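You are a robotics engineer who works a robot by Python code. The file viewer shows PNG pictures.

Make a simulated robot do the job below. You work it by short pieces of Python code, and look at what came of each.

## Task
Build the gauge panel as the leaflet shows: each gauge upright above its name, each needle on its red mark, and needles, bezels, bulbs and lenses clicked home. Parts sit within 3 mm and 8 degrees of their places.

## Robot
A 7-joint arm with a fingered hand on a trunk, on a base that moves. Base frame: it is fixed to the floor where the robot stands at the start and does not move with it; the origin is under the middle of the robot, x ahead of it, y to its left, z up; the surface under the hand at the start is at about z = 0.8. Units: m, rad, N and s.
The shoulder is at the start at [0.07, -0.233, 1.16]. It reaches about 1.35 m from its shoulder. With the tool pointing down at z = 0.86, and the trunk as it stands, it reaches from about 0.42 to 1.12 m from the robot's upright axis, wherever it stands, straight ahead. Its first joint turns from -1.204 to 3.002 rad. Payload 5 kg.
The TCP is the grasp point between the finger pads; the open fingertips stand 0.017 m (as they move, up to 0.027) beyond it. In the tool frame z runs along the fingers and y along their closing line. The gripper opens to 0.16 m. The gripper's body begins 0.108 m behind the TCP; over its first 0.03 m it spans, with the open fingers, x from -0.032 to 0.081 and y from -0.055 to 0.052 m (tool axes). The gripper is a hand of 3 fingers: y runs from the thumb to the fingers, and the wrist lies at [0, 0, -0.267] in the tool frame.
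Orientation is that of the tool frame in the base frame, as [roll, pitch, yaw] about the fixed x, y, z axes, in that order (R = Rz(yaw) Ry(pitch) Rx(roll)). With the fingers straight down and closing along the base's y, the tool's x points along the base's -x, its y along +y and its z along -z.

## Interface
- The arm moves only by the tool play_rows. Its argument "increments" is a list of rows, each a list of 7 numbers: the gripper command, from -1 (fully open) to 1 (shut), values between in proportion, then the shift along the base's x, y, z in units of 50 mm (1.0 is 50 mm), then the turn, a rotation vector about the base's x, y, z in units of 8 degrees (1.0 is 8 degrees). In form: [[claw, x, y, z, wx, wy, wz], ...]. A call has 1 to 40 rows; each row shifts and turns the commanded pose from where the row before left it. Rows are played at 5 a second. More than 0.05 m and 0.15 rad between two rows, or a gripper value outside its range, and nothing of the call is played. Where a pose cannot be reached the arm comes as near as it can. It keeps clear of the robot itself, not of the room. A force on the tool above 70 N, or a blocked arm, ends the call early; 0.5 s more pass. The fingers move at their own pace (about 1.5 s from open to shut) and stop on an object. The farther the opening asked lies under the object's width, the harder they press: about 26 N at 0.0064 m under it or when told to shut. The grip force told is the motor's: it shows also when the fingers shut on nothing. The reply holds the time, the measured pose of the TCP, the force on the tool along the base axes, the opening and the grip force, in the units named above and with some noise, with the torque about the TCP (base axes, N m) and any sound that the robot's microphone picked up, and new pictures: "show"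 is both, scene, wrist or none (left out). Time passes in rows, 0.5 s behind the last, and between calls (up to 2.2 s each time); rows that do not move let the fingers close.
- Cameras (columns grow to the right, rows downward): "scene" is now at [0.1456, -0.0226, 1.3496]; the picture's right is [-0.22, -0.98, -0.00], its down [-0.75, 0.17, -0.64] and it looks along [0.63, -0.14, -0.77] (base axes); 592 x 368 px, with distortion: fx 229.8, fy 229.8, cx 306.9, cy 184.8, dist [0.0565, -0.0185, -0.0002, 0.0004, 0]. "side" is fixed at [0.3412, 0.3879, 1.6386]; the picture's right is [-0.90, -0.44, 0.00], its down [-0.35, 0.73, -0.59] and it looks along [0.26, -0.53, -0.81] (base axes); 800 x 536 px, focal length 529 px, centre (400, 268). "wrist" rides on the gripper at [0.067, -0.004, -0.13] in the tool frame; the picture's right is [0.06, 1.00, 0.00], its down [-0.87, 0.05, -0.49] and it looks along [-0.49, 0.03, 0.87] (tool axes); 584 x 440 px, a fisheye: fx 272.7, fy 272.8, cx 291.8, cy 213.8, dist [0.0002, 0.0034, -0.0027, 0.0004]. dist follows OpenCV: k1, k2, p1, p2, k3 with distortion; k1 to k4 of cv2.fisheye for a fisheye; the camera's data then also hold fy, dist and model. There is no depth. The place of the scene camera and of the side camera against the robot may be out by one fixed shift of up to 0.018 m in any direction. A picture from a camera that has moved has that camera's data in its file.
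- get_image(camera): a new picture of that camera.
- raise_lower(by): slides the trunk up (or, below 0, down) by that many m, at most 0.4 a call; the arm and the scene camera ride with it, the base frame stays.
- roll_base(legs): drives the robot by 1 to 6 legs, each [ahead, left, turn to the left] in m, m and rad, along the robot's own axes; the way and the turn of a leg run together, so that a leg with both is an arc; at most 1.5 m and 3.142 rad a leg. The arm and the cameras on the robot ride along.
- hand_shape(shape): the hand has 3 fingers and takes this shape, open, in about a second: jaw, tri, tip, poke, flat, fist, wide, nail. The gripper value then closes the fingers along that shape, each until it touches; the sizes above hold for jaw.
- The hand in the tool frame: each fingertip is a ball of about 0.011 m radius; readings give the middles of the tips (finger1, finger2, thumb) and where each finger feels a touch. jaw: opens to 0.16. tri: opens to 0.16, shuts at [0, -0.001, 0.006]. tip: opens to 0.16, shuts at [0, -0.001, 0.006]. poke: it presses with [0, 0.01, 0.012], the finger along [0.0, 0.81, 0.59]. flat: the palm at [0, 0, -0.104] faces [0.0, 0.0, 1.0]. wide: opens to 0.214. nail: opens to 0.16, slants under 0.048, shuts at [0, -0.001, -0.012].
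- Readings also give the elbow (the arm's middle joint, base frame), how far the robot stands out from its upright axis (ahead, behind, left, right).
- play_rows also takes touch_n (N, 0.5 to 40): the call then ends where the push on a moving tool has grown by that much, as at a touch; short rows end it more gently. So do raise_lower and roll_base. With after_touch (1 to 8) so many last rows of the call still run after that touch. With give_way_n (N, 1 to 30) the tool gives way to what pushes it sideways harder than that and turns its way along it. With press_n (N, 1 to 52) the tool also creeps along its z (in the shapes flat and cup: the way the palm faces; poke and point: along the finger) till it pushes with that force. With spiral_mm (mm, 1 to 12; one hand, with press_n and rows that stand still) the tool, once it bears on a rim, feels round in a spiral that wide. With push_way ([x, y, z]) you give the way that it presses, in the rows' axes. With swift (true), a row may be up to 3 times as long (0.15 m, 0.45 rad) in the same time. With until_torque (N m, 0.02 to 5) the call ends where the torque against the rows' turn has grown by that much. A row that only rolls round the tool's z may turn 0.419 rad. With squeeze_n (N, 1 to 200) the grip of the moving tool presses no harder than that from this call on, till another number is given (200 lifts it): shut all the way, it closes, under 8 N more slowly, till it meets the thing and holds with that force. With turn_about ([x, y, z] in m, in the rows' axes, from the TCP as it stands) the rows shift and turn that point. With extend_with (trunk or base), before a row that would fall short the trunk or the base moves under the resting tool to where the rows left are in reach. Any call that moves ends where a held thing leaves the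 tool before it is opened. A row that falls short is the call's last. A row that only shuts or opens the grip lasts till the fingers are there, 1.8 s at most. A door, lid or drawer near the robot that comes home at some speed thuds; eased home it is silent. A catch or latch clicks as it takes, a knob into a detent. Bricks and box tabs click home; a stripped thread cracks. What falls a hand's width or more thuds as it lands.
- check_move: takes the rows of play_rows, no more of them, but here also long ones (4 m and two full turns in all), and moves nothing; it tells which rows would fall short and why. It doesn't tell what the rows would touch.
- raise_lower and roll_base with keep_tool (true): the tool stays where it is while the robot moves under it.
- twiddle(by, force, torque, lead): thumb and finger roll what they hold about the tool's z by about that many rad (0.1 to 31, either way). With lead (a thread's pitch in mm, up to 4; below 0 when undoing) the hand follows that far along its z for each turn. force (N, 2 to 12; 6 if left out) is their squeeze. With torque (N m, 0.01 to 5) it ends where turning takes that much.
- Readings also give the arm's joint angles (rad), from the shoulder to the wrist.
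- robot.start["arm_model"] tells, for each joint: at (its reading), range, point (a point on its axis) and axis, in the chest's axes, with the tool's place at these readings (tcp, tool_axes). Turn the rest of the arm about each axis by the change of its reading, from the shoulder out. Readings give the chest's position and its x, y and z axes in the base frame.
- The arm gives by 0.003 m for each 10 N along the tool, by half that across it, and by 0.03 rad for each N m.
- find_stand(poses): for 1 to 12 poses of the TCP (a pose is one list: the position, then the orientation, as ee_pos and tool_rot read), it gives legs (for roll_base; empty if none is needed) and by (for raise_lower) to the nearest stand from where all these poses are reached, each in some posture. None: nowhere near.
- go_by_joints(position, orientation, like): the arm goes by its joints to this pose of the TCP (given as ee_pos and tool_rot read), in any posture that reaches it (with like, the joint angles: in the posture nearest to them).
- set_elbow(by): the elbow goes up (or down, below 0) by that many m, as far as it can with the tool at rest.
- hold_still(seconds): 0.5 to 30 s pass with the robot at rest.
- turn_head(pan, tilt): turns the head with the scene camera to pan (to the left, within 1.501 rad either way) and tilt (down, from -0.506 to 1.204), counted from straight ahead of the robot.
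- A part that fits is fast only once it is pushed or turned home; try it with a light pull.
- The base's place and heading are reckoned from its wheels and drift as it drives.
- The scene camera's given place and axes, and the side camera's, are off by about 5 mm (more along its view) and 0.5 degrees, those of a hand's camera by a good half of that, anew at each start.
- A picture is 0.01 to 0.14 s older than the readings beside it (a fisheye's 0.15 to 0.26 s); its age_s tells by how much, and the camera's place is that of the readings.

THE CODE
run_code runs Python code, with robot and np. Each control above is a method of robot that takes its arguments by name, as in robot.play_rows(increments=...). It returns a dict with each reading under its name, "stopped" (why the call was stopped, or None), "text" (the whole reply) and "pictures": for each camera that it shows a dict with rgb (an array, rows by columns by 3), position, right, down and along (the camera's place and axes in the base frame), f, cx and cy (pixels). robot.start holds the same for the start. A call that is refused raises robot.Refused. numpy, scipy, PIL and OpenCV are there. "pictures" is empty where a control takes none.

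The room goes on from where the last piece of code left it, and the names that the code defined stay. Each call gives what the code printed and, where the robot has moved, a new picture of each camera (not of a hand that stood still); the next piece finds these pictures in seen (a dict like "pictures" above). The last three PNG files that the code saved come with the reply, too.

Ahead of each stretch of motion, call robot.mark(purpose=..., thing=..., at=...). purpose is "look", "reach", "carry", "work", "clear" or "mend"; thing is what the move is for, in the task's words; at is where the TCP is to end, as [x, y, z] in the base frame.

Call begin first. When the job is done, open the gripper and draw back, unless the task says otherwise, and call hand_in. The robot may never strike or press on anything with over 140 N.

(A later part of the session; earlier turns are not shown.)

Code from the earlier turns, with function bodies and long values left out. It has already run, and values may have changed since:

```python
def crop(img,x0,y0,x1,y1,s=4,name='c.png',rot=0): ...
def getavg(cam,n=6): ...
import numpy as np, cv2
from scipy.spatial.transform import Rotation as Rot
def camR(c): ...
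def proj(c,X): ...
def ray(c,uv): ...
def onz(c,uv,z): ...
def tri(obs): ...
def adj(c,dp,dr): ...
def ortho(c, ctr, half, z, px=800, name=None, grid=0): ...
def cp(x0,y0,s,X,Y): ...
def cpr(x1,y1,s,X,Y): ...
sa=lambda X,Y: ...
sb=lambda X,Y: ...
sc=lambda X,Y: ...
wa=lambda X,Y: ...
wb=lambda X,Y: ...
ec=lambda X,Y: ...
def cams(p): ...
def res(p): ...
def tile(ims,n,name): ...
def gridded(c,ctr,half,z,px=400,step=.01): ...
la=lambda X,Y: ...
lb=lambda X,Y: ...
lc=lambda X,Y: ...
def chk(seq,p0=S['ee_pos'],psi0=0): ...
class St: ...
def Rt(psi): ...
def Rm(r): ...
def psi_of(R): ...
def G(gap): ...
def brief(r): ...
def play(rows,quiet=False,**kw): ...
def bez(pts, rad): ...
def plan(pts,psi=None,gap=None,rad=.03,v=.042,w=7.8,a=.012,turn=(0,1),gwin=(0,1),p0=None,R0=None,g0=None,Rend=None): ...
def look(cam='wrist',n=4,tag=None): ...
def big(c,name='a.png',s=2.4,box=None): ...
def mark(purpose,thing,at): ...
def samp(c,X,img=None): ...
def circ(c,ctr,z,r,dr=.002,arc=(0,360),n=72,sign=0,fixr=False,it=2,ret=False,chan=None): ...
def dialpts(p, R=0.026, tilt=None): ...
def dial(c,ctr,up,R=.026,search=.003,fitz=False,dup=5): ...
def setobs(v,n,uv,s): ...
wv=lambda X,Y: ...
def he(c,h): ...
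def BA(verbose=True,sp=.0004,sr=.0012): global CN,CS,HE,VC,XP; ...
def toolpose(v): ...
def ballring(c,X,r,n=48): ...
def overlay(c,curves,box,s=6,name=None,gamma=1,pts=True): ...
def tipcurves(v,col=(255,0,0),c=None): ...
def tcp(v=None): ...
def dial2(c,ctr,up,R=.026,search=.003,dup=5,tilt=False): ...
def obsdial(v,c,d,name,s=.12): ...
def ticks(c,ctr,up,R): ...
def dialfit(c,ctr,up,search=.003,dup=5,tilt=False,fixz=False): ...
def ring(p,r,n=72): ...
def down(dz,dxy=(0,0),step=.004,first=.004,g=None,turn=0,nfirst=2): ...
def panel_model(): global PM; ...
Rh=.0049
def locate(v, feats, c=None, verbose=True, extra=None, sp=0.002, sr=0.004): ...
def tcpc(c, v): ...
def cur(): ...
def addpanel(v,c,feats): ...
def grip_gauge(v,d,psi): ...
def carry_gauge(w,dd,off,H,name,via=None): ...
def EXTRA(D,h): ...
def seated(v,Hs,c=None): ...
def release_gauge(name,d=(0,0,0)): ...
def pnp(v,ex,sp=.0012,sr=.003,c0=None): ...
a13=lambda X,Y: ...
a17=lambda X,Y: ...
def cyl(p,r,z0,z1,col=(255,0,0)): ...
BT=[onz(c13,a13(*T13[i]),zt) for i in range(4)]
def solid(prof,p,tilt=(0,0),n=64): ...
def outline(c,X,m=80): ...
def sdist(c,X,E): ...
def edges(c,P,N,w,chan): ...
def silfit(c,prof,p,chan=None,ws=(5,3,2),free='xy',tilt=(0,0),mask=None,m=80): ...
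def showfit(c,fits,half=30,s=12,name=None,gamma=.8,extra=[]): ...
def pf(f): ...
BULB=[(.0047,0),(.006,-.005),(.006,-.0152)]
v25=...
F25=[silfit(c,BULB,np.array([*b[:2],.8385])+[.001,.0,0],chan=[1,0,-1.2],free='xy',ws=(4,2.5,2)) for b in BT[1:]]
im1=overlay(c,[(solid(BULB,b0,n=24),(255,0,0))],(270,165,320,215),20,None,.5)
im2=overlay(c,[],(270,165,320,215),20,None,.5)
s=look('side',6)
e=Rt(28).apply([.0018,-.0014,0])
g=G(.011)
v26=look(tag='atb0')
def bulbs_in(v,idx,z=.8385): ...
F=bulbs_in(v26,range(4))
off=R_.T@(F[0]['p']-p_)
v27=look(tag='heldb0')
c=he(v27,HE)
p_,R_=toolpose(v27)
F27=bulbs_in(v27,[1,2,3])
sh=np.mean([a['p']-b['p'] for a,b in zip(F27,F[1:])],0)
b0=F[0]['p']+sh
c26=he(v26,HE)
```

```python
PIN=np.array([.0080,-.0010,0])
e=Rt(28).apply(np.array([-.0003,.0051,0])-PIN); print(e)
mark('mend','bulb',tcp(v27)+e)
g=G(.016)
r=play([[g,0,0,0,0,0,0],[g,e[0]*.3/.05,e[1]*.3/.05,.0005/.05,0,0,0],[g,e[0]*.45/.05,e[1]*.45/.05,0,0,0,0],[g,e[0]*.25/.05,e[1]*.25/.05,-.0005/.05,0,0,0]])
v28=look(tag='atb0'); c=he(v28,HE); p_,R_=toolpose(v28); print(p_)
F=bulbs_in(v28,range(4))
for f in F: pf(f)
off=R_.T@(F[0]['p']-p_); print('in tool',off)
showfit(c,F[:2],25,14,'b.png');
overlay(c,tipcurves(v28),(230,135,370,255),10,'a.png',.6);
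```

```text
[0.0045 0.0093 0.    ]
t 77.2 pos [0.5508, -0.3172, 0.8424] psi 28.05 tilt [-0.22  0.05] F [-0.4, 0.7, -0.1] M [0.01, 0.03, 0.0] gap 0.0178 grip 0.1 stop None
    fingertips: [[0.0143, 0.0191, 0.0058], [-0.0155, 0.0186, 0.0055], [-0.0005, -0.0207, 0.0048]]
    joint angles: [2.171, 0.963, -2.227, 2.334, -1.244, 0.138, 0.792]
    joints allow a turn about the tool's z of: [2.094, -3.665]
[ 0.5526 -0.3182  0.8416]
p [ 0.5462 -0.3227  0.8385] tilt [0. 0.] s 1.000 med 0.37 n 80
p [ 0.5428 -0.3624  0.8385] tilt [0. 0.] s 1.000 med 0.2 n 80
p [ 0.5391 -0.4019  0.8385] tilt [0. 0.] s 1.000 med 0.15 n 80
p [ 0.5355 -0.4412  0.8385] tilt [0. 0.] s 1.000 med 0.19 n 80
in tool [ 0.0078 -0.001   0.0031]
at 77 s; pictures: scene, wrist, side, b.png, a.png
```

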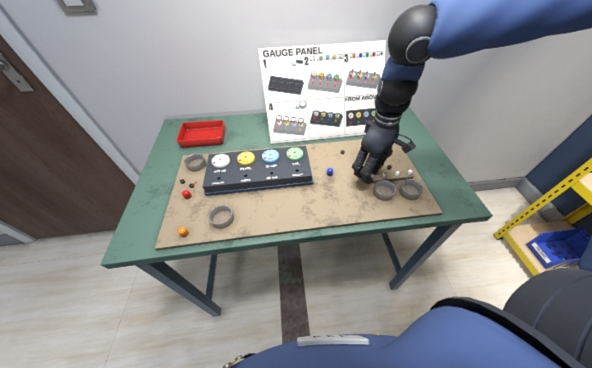

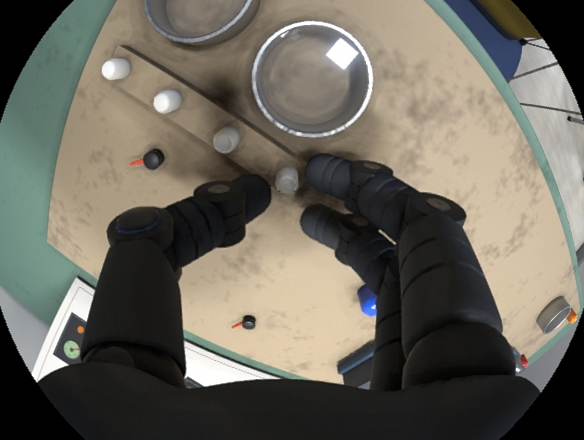

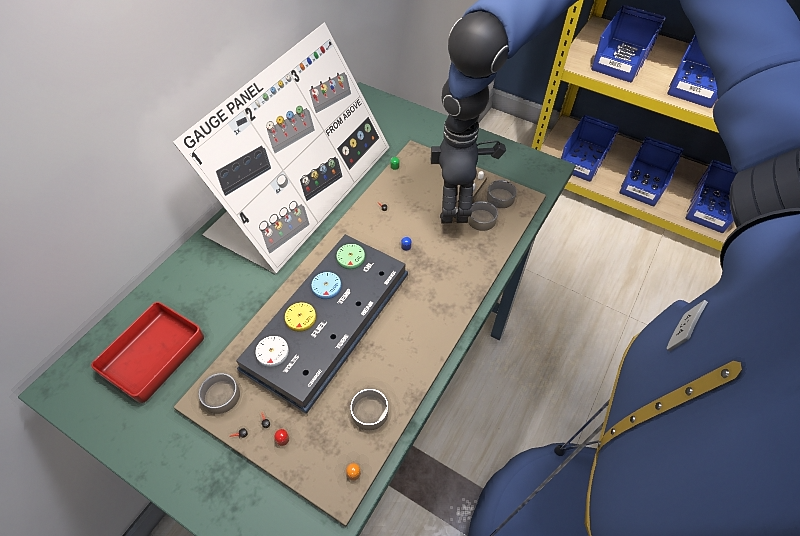

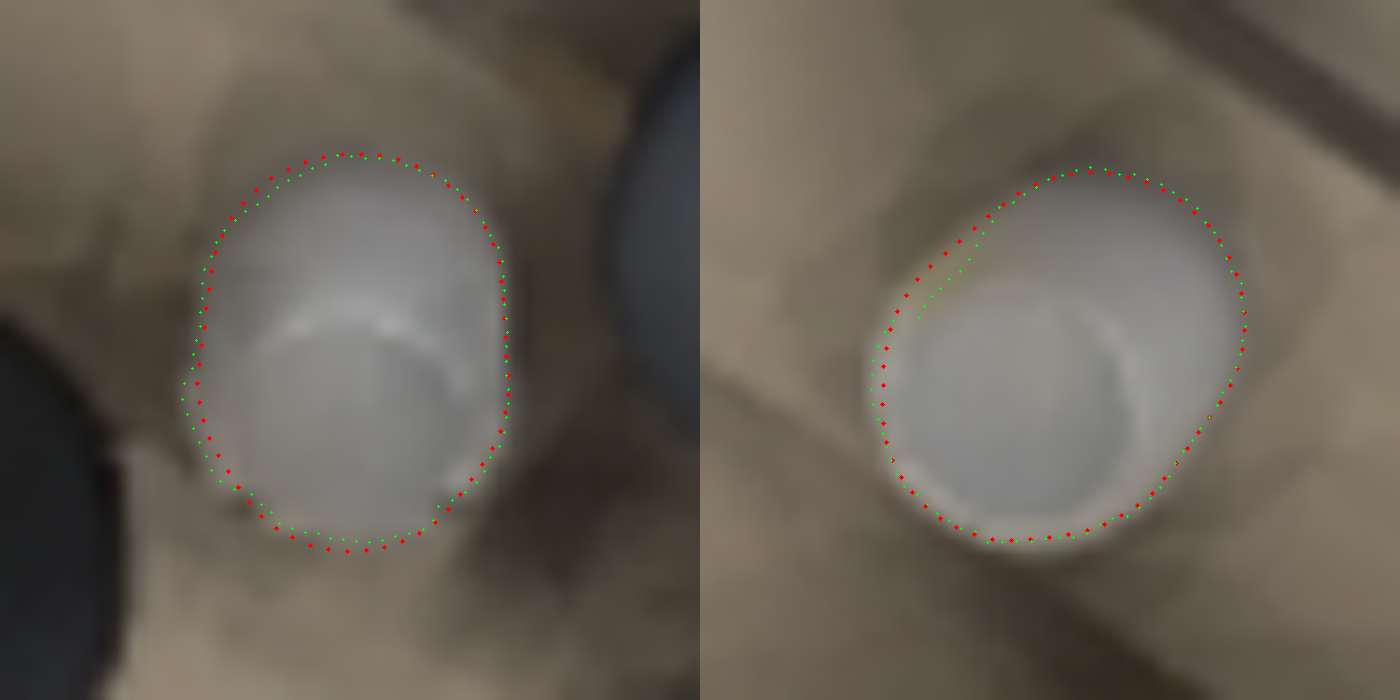

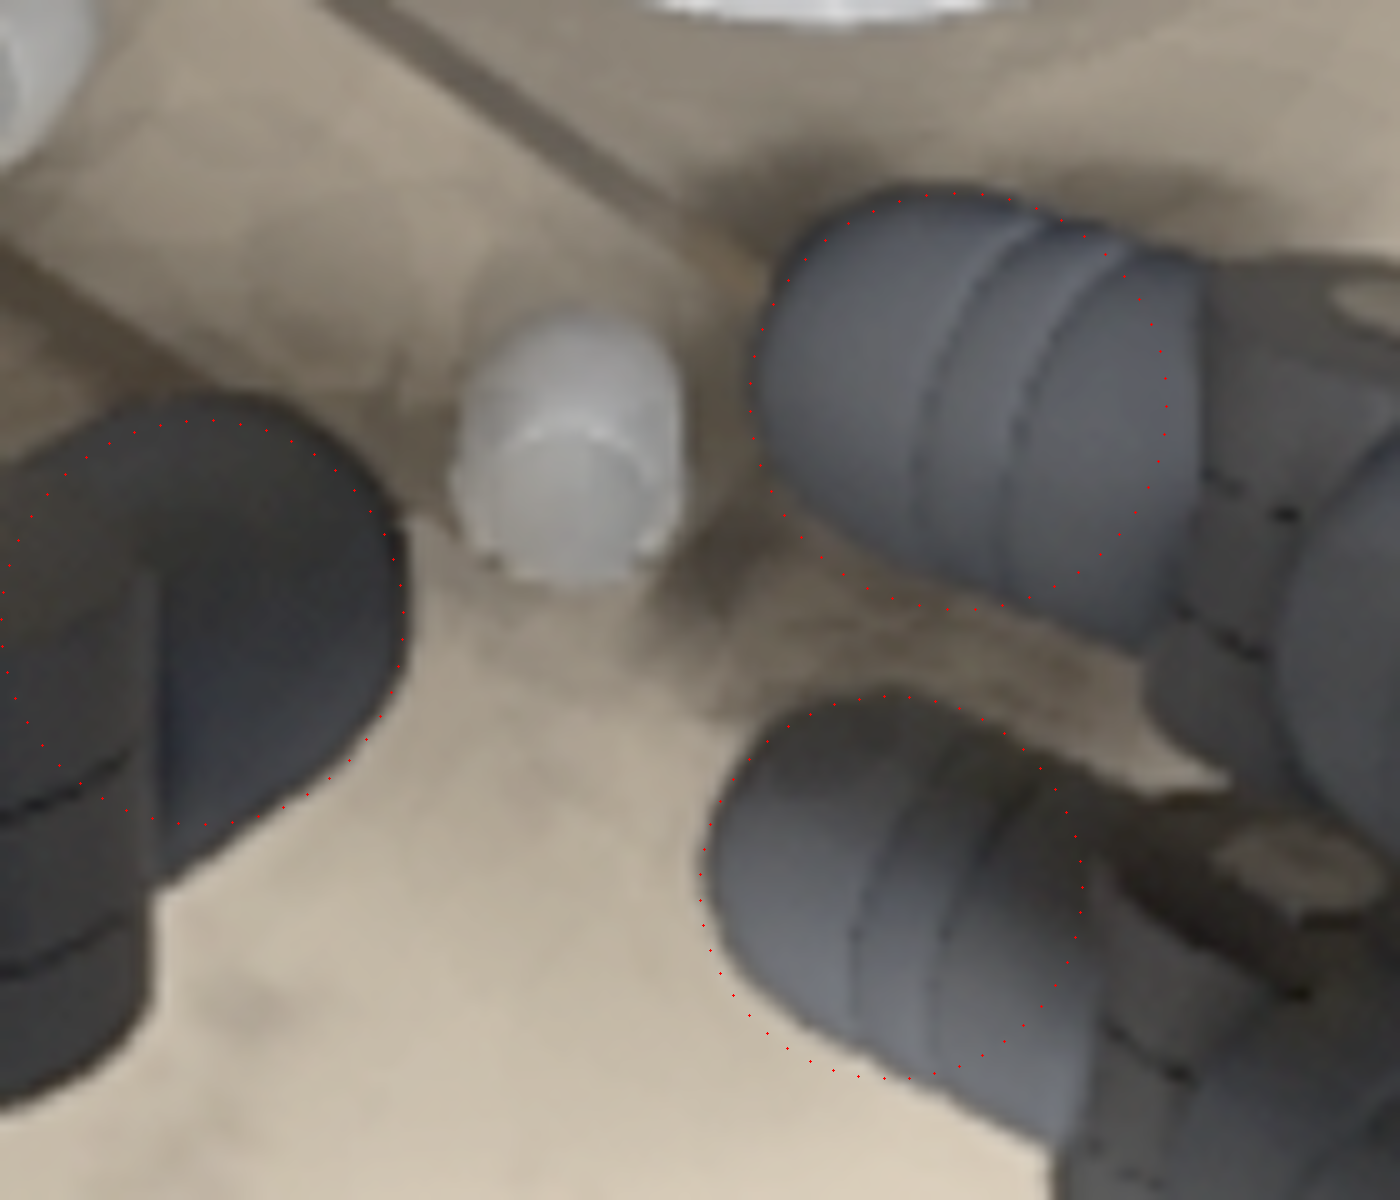

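```python
mark('reach','bulb',tcp(v28))
r=play([[1,0,0,0,0,0,0],[1,0,0,0,0,0,0],[1,0,0,0,0,0,0]],squeeze_n=7)
v29=look(tag='heldb0'); c=he(v29,HE); p_,R_=toolpose(v29); print(p_)
F29=bulbs_in(v29,[1,2,3]); sh=np.mean([a['p']-b['p'] for a,b in zip(F29,F[1:])],0); b0=F[0]['p']+sh; print(sh,b0,R_.T@(b0-p_))
c28=he(v28,HE)
tile([overlay(c28,[(solid(BULB,F[0]['p'],n=24),(255,0,0))],(262,155,312,205),16,None,.6),overlay(c,[(solid(BULB,b0,n=24),(255,0,0))],(262,155,312,205),16,None,.6)],2,'a.png');
```

```text
t 78.7 pos [0.5508, -0.3176, 0.8426] psi 28.05 tilt [-0.22  0.05] F [0.8, -1.5, 1.0] M [-0.04, -0.01, -0.02] gap 0.0026 grip 7.3 stop None
    mean force: [0.13, -0.26, 0.38]
    fingertips: [[0.0143, 0.0143, 0.0068], [-0.0154, 0.0063, 0.0039], [0.0001, -0.0125, 0.0035]]
    touch: [[0.0107, 0.0068, 0.0076], -, [0.0049, -0.0032, 0.0057]]
    joint angles: [2.173, 0.963, -2.227, 2.334, -1.244, 0.14, 0.791]
    joints allow a turn about the tool's z of: [2.094, -3.665]
[ 0.5526 -0.3185  0.8417]
[-0.0003 -0.0008  0.    ] [ 0.5459 -0.3236  0.8385] [ 0.0083 -0.0013  0.0032]
at 79 s; pictures: scene, wrist, side, a.png
```

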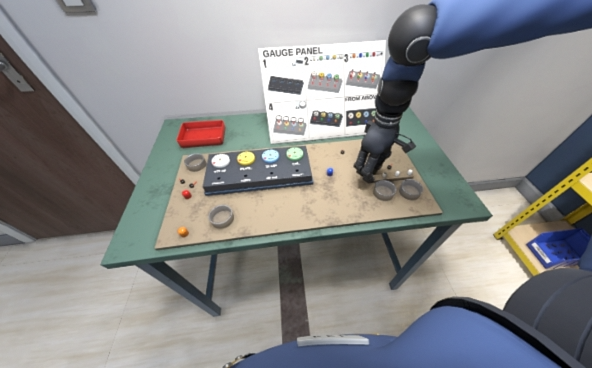

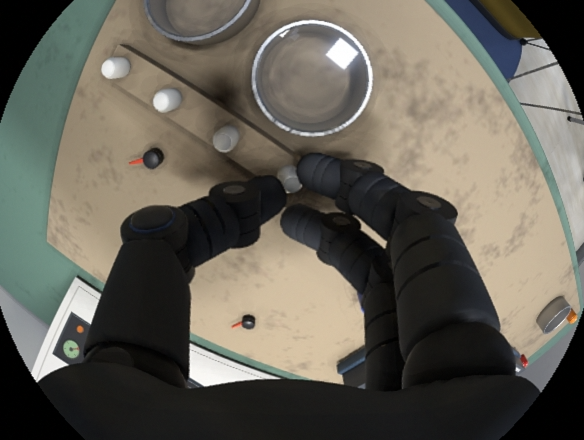

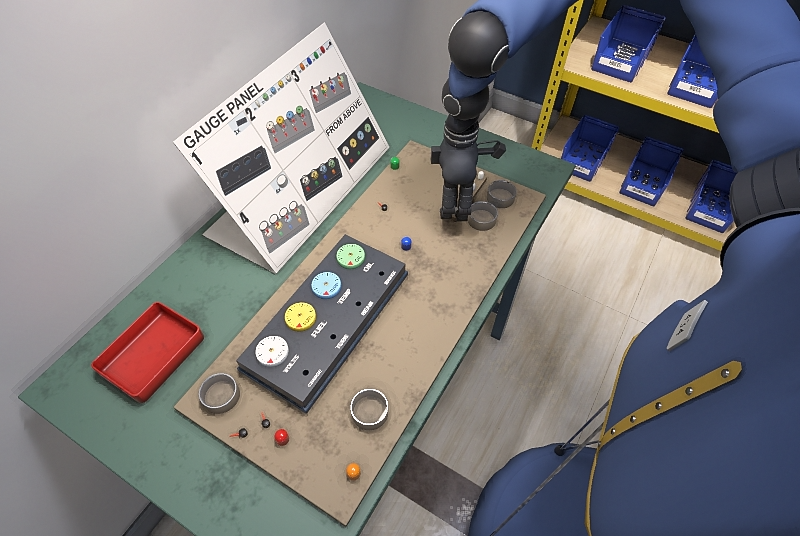

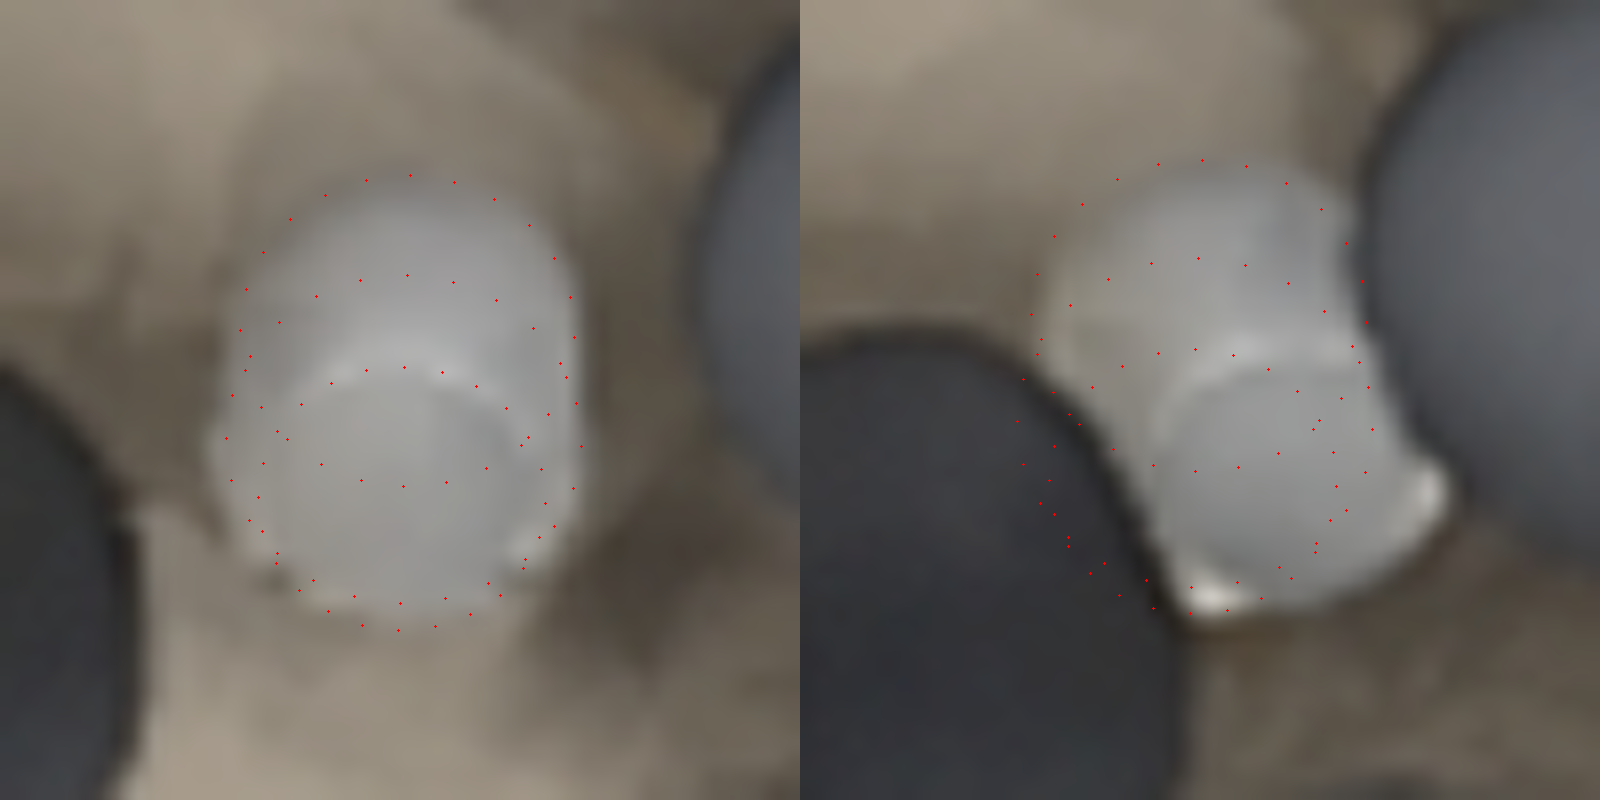

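```python
mark('carry','bulb',[*PM['h3'][:2],.872])
r=play([[1,0,0,dz/.05,0,0,0] for dz in (.002,.004,.006,.008,.010)])
v30=look(n=6,tag='liftb0'); c=he(v30,HE); p_,R_=toolpose(v30); print(p_)
overlay(c,[],(257,145,317,205),20,'a.png',.7);
s=look('scene',6); crop(s['rgb'],345,140,400,195,18,'b.png');
s=look('side',6); crop(s['rgb'],430,175,490,235,18,'c.png');
```

```text
t 80.1 pos [0.5509, -0.3166, 0.8741] psi 28.05 tilt [-0.12  0.1 ] F [0.1, -0.3, -0.2] M [-0.03, 0.0, -0.03] gap 0.0023 grip 7.1 stop None
    fingertips: [[0.0143, 0.0143, 0.0068], [-0.0154, 0.0063, 0.0039], [0.0001, -0.0125, 0.0035]]
    touch: [[0.0108, 0.0076, 0.0079], -, [0.0044, -0.0032, 0.0059]]
    joint angles: [2.213, 0.97, -2.196, 2.339, -1.279, 0.197, 0.794]
    joints allow a turn about the tool's z of: [2.094, -3.665]
[ 0.5537 -0.3169  0.8744]
at 80 s; pictures: scene, wrist, side, a.png, b.png, c.png
```

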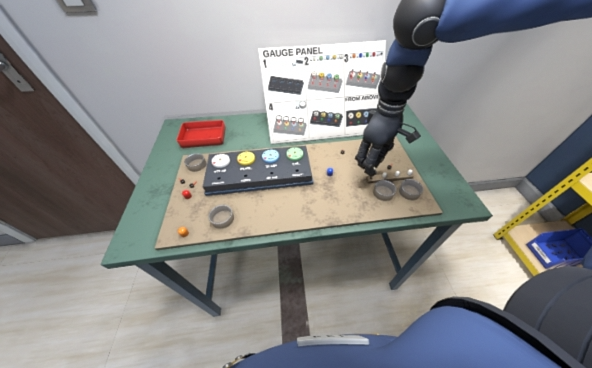

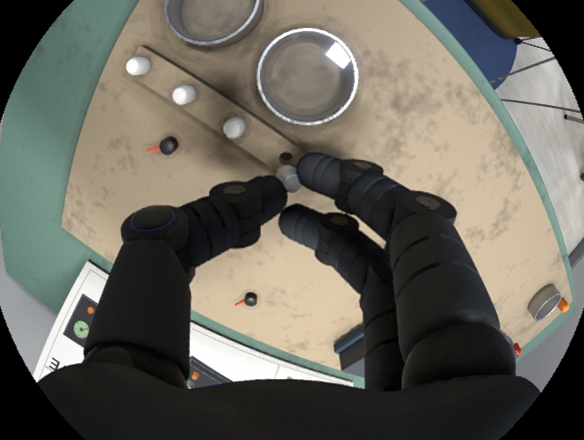

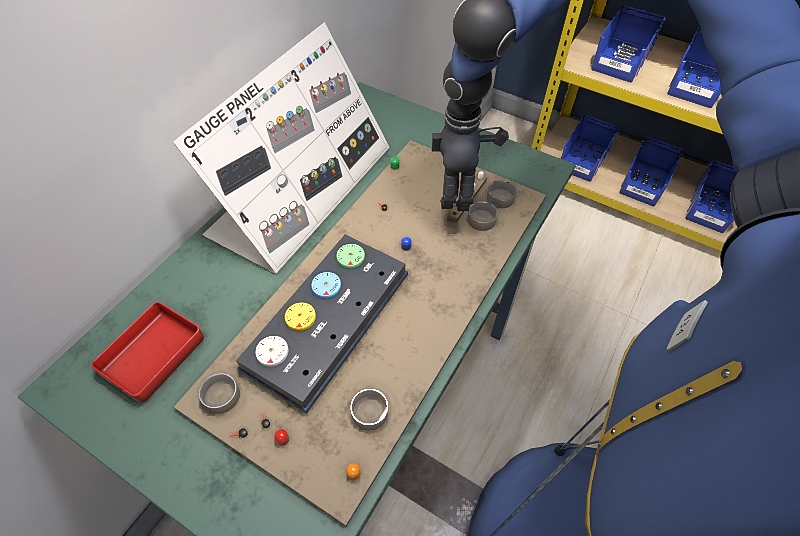

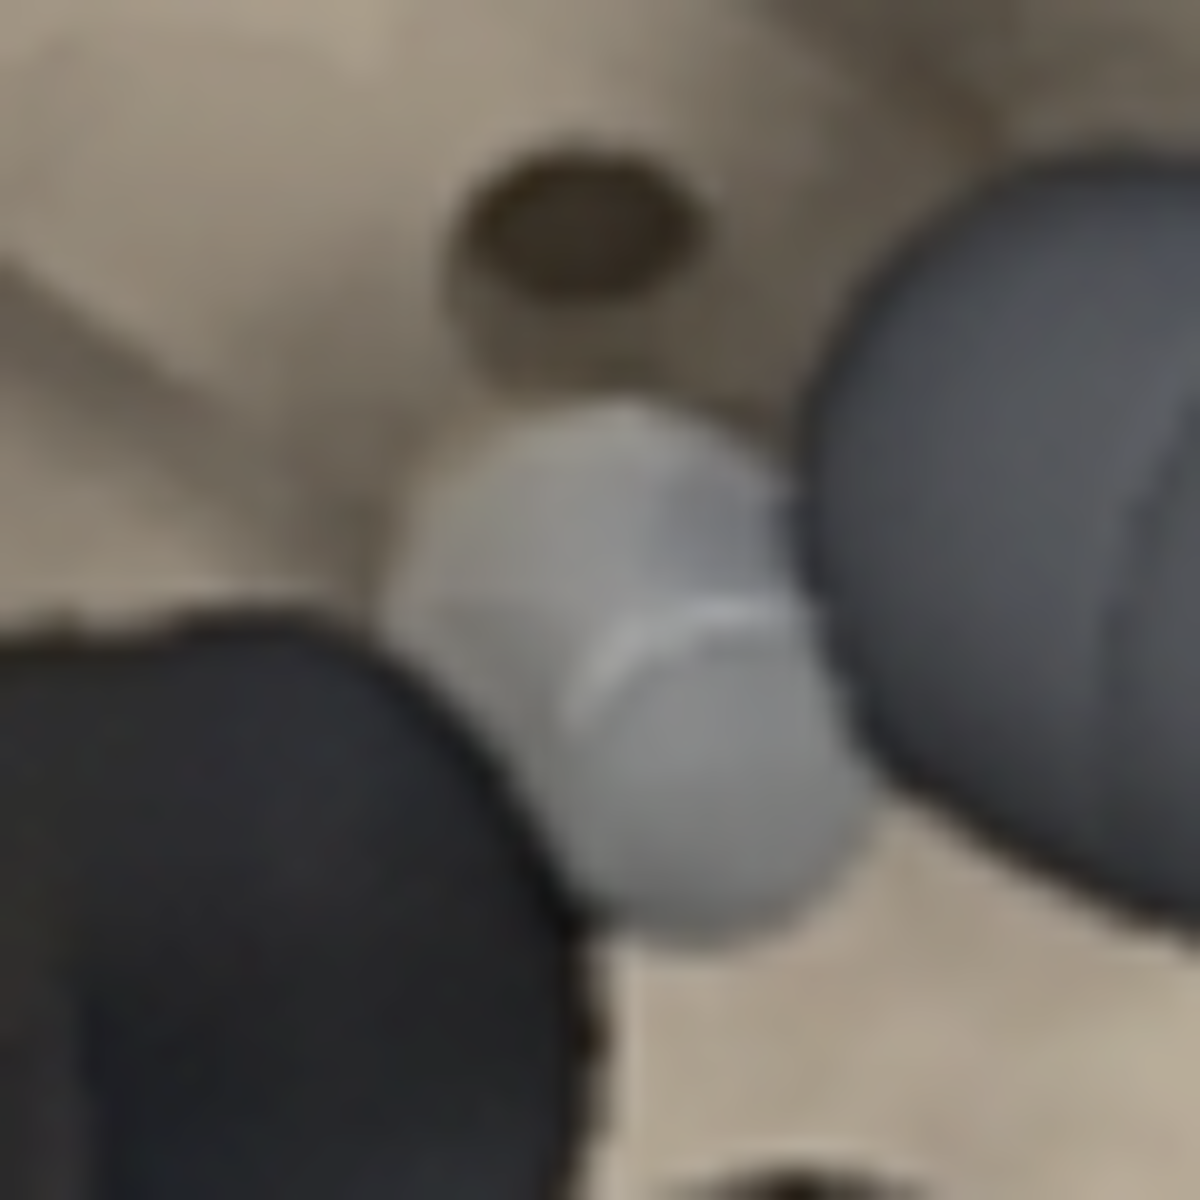

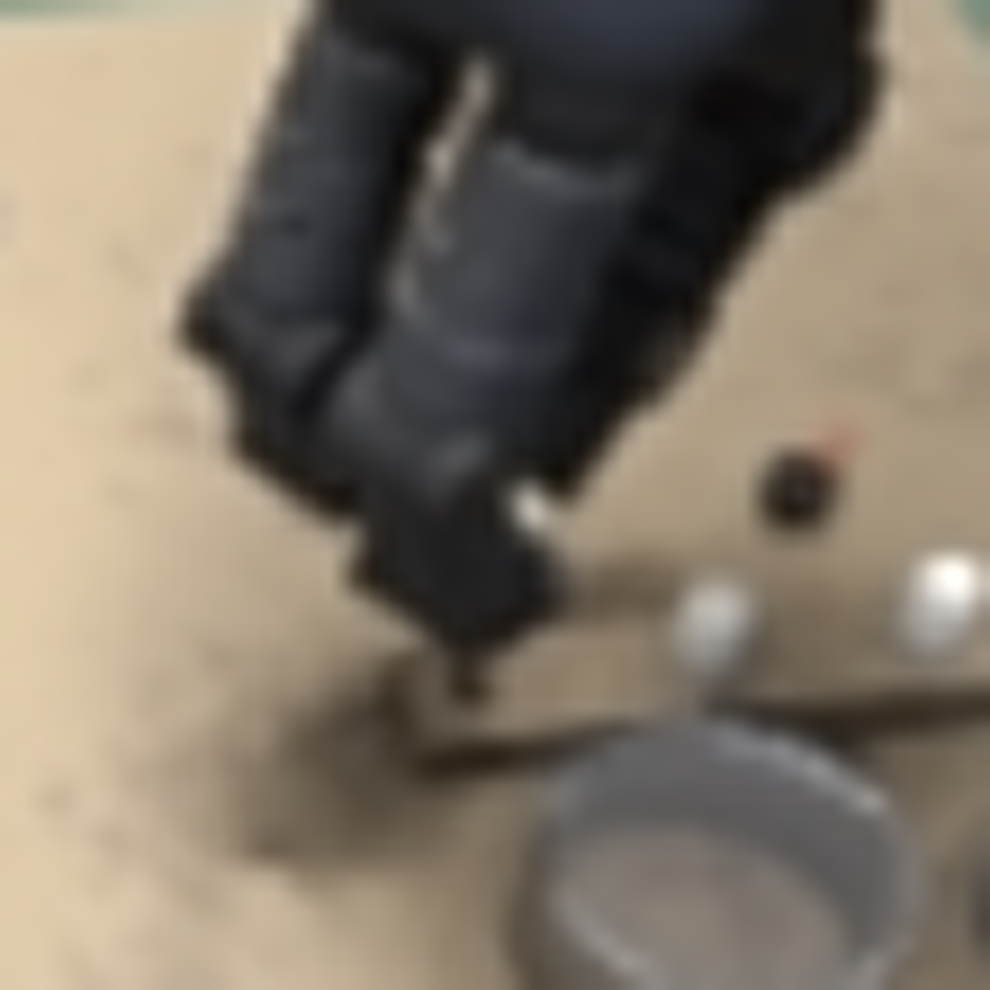

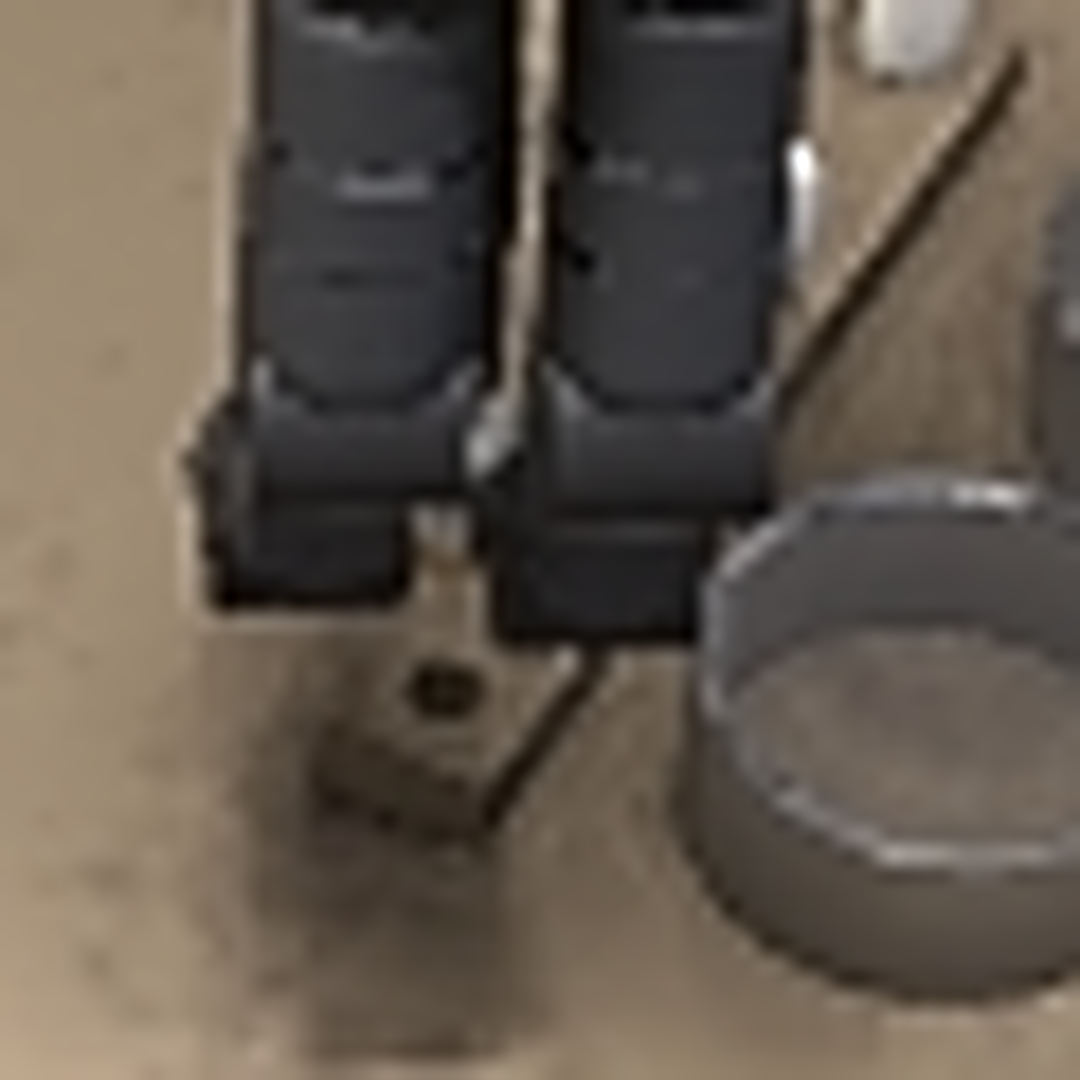

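```python
def Etilt(psi,t): return np.radians(t)*np.cross(Rt(psi).apply([0,1,0]),[0,0,1])
psi=28; E=Etilt(psi,8); Rg=Rot.from_rotvec(E)*Rt(psi)
tipt=np.array([.0075,-.0029,.027])
tgt=PM['h0']+[0,0,.007]-Rg.apply(tipt); p0=cur(); print(tgt)
rows=plan([[p0[0],p0[1]+.01,.905],[tgt[0],tgt[1]-.005,.905],tgt],psi=psi,Rend=E,rad=.018,p0=p0)
mark('carry','bulb',tgt-[0,0,.014]); r=play(rows)
v31=look(n=6,tag='overh0'); big(v31); overlay(v31,[],(257,140,317,200),20,'b.png',.7);
```

```text
[0.6302 0.1276 0.8862]
t 83.6 pos [0.6281, 0.1275, 0.8873] psi 28.11 tilt [-3.88  6.77] F [-0.2, 0.4, -0.4] M [0.0, -0.04, 0.01] gap 0.0016 grip 6.9 stop None
    fingertips: [[0.0147, 0.0134, 0.006], [-0.0154, 0.0063, 0.0039], [-0.0003, -0.0111, 0.0046]]
    touch: [[0.0114, 0.0058, 0.0077], -, [0.0052, -0.0041, 0.0062]]
    joint angles: [2.002, 0.218, -1.92, 1.929, -1.056, 0.353, 1.248]
    joints allow a turn about the tool's z of: [1.745, -4.538]
at 84 s; pictures: scene, wrist, side, a.png, b.png
```

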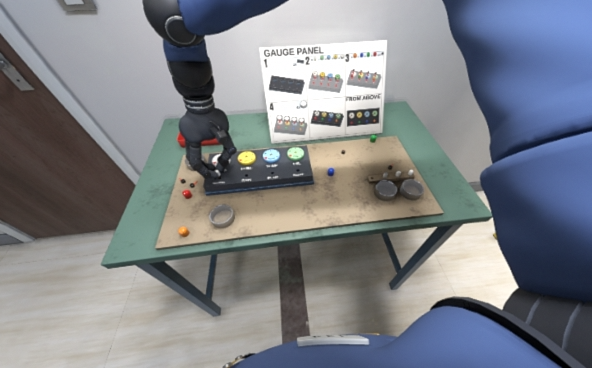

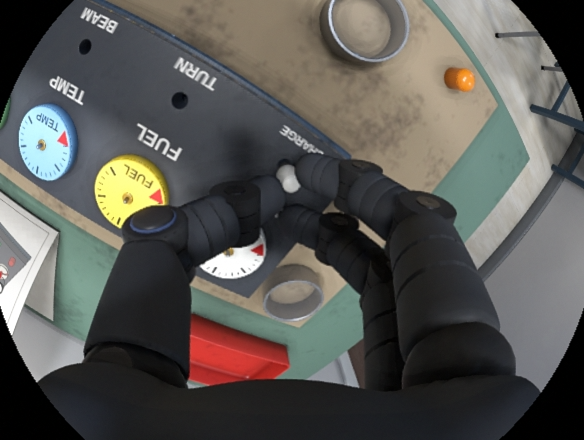

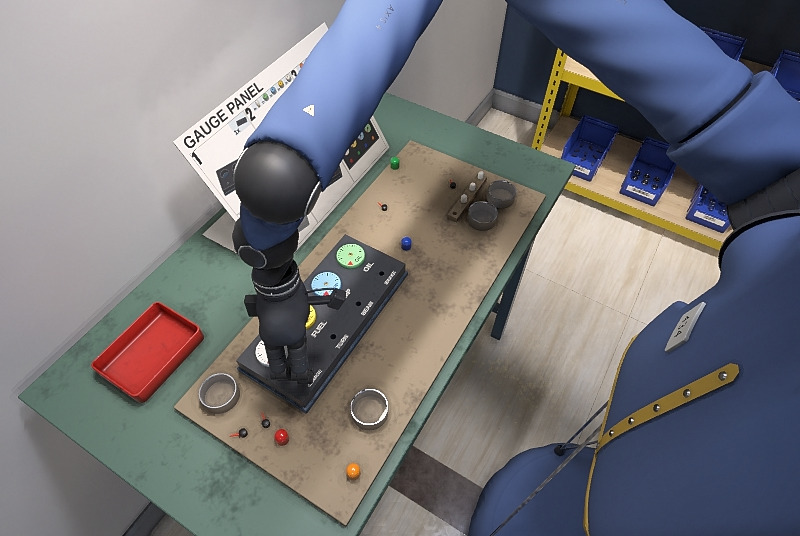

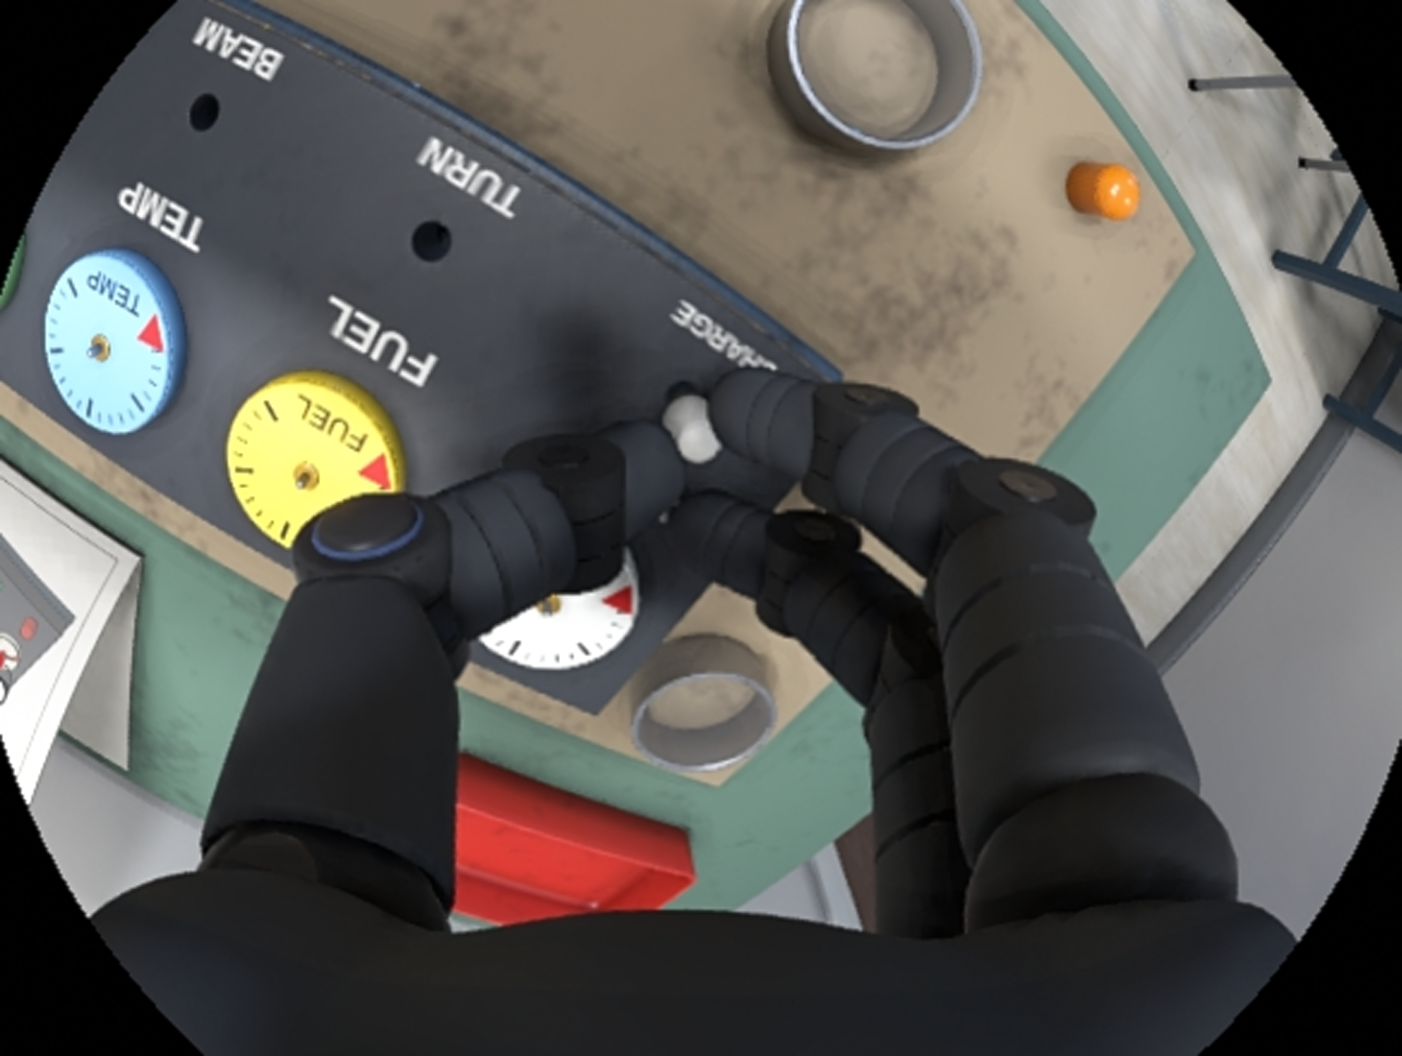

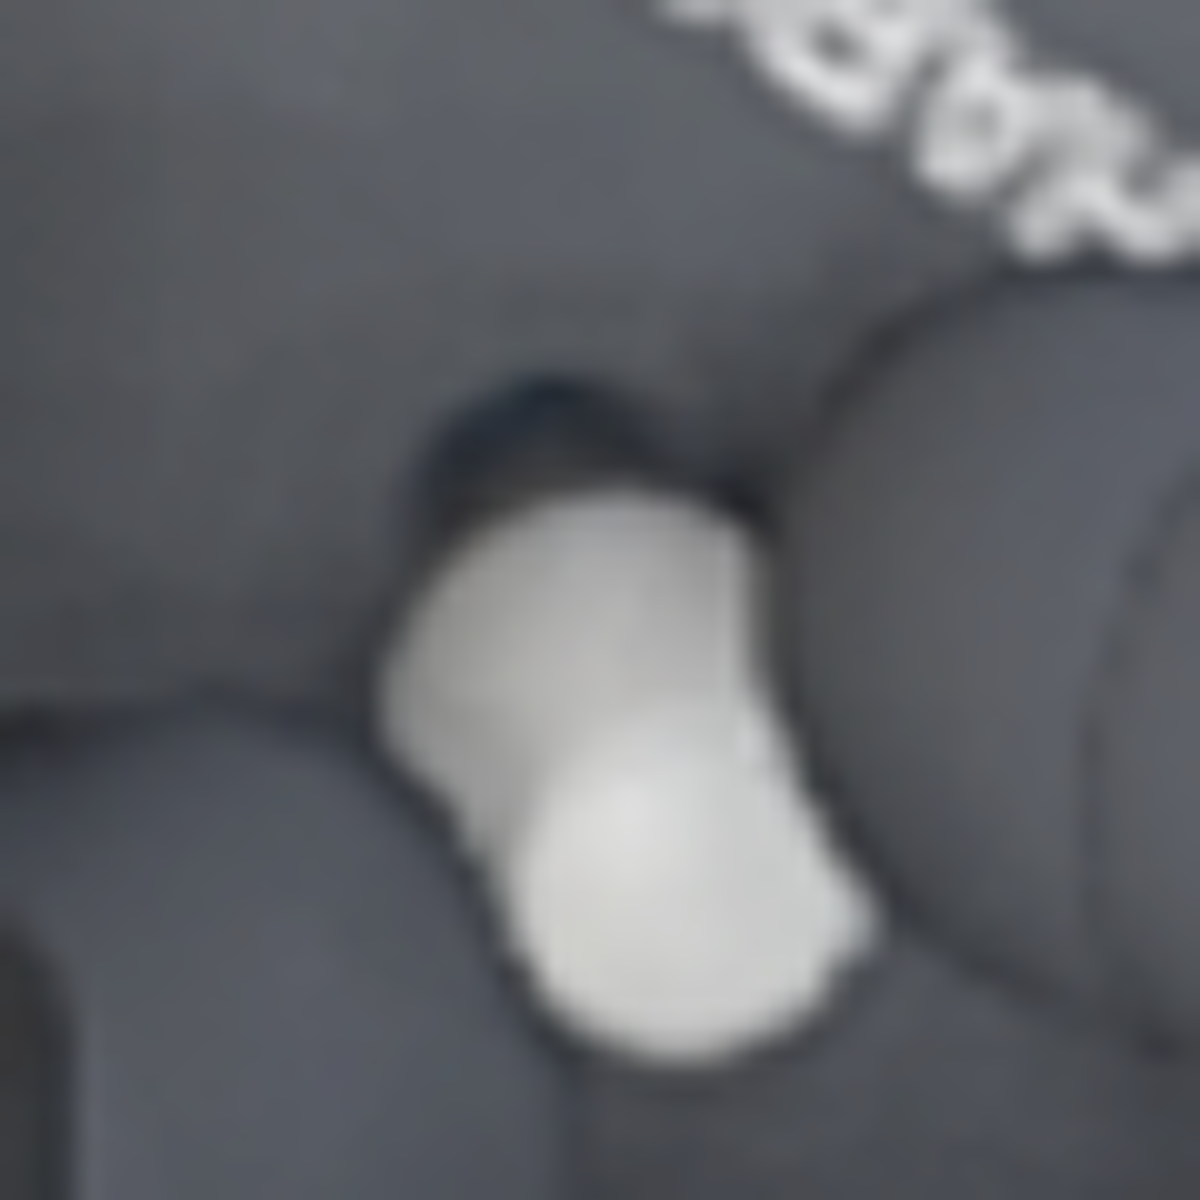

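```python
lib10='''
def tipmask(v,c=None,rr=(.0112,.0112,.0122),pad=.5):
    c0=he(v,HE); p,R=toolpose(v); cs=[]
    for t,r in zip(v['r']['fingertips'],rr):
        uv=proj(c0,ballring(c0,p+R@np.array(t),r)); cs.append((uv.mean(0),np.linalg.norm(uv-uv.mean(0),axis=1).mean()))
    return lambda P,N:np.all([np.linalg.norm(P-u,axis=1)>r+pad for u,r in cs],0)
def axis_of(f): return Rot.from_rotvec([*f['tilt'],0]).apply([0,0,1])
def heldfit(v,c,prof,top,up,chan,free='xyab',ws=(3,2,1.5),mask=None):
    p,R=tcpc(c,v); u=R@np.array(up); t=np.cross([0,0,1],u)
    f=silfit(c,prof,p+R@np.array(top),chan=chan,free=free,tilt=t[:2],mask=mask or tipmask(v),ws=ws,m=110)
    f['top_t']=R.T@(f['p']-p); f['u_t']=R.T@axis_of(f); f['tcp']=p
    print('top in tool',f['top_t'],'lean in tool',np.degrees(f['u_t'][:2]).round(1),'lean in base',np.degrees(axis_of(f)[:2]).round(1),'med',f['med'],'n',f['n']); return f
'''
open('lib10.py','w').write(lib10); exec(lib10)
c=locate(v31,['h1','h2'],extra=seated(v31,['H2'])+seated(v31,['H1']))
print([np.round(proj(c,X)[0]-uv,2) for X,uv,s in seated(v31,['H1','H2'],c)], proj(c,XP['pFL'])[0]-wv(598,716))
f=heldfit(v31,c,BULB,[.0075,.0018,.004],[0,.19,-.98],[-1,-1,-1])
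u=axis_of(f); tip=f['p']-u*.024; print('tip-hole',tip-PM['h0'],'shoulder',f['p']-u*.0152-PM['h0'],'top',f['p']-PM['h0'])
showfit(c,[f],25,24,'a.png',.5,extra=[(ring(PM['h0'],Rh,30),(0,255,255)),(solid([(.004,-.024)],f['p'],f['tilt'],30),(255,255,0))]);
im=v31['rgb'][150:175,274:300].astype(float); im=np.clip((im-15)*4,0,255).astype(np.uint8); crop(im,0,0,26,25,36,'b.png');
```

```text
locate [ 1.3448  0.2325  0.1605  0.195  -0.6251  0.4011] med 0.06662650456741896
[array([ 0.01, -0.04]), array([-0.15, -0.14]), array([-0.23,  0.01]), array([-0.04,  0.11]), array([0.04, 0.15]), array([0.16, 0.09]), array([ 0.08, -0.1 ]), array([-0.03, -0.01])] [ 0.0872 -1.0138]
top in tool [0.0085 0.0012 0.0039] lean in tool [1.3 8.9] lean in base [-1.5  0.3] med 0.07 n 49
tip-hole [ 0.0005 -0.0004  0.0057] shoulder [ 0.0002 -0.0004  0.0145] top [-0.0002 -0.0003  0.0297]
at 84 s; pictures: a.png, b.png
```

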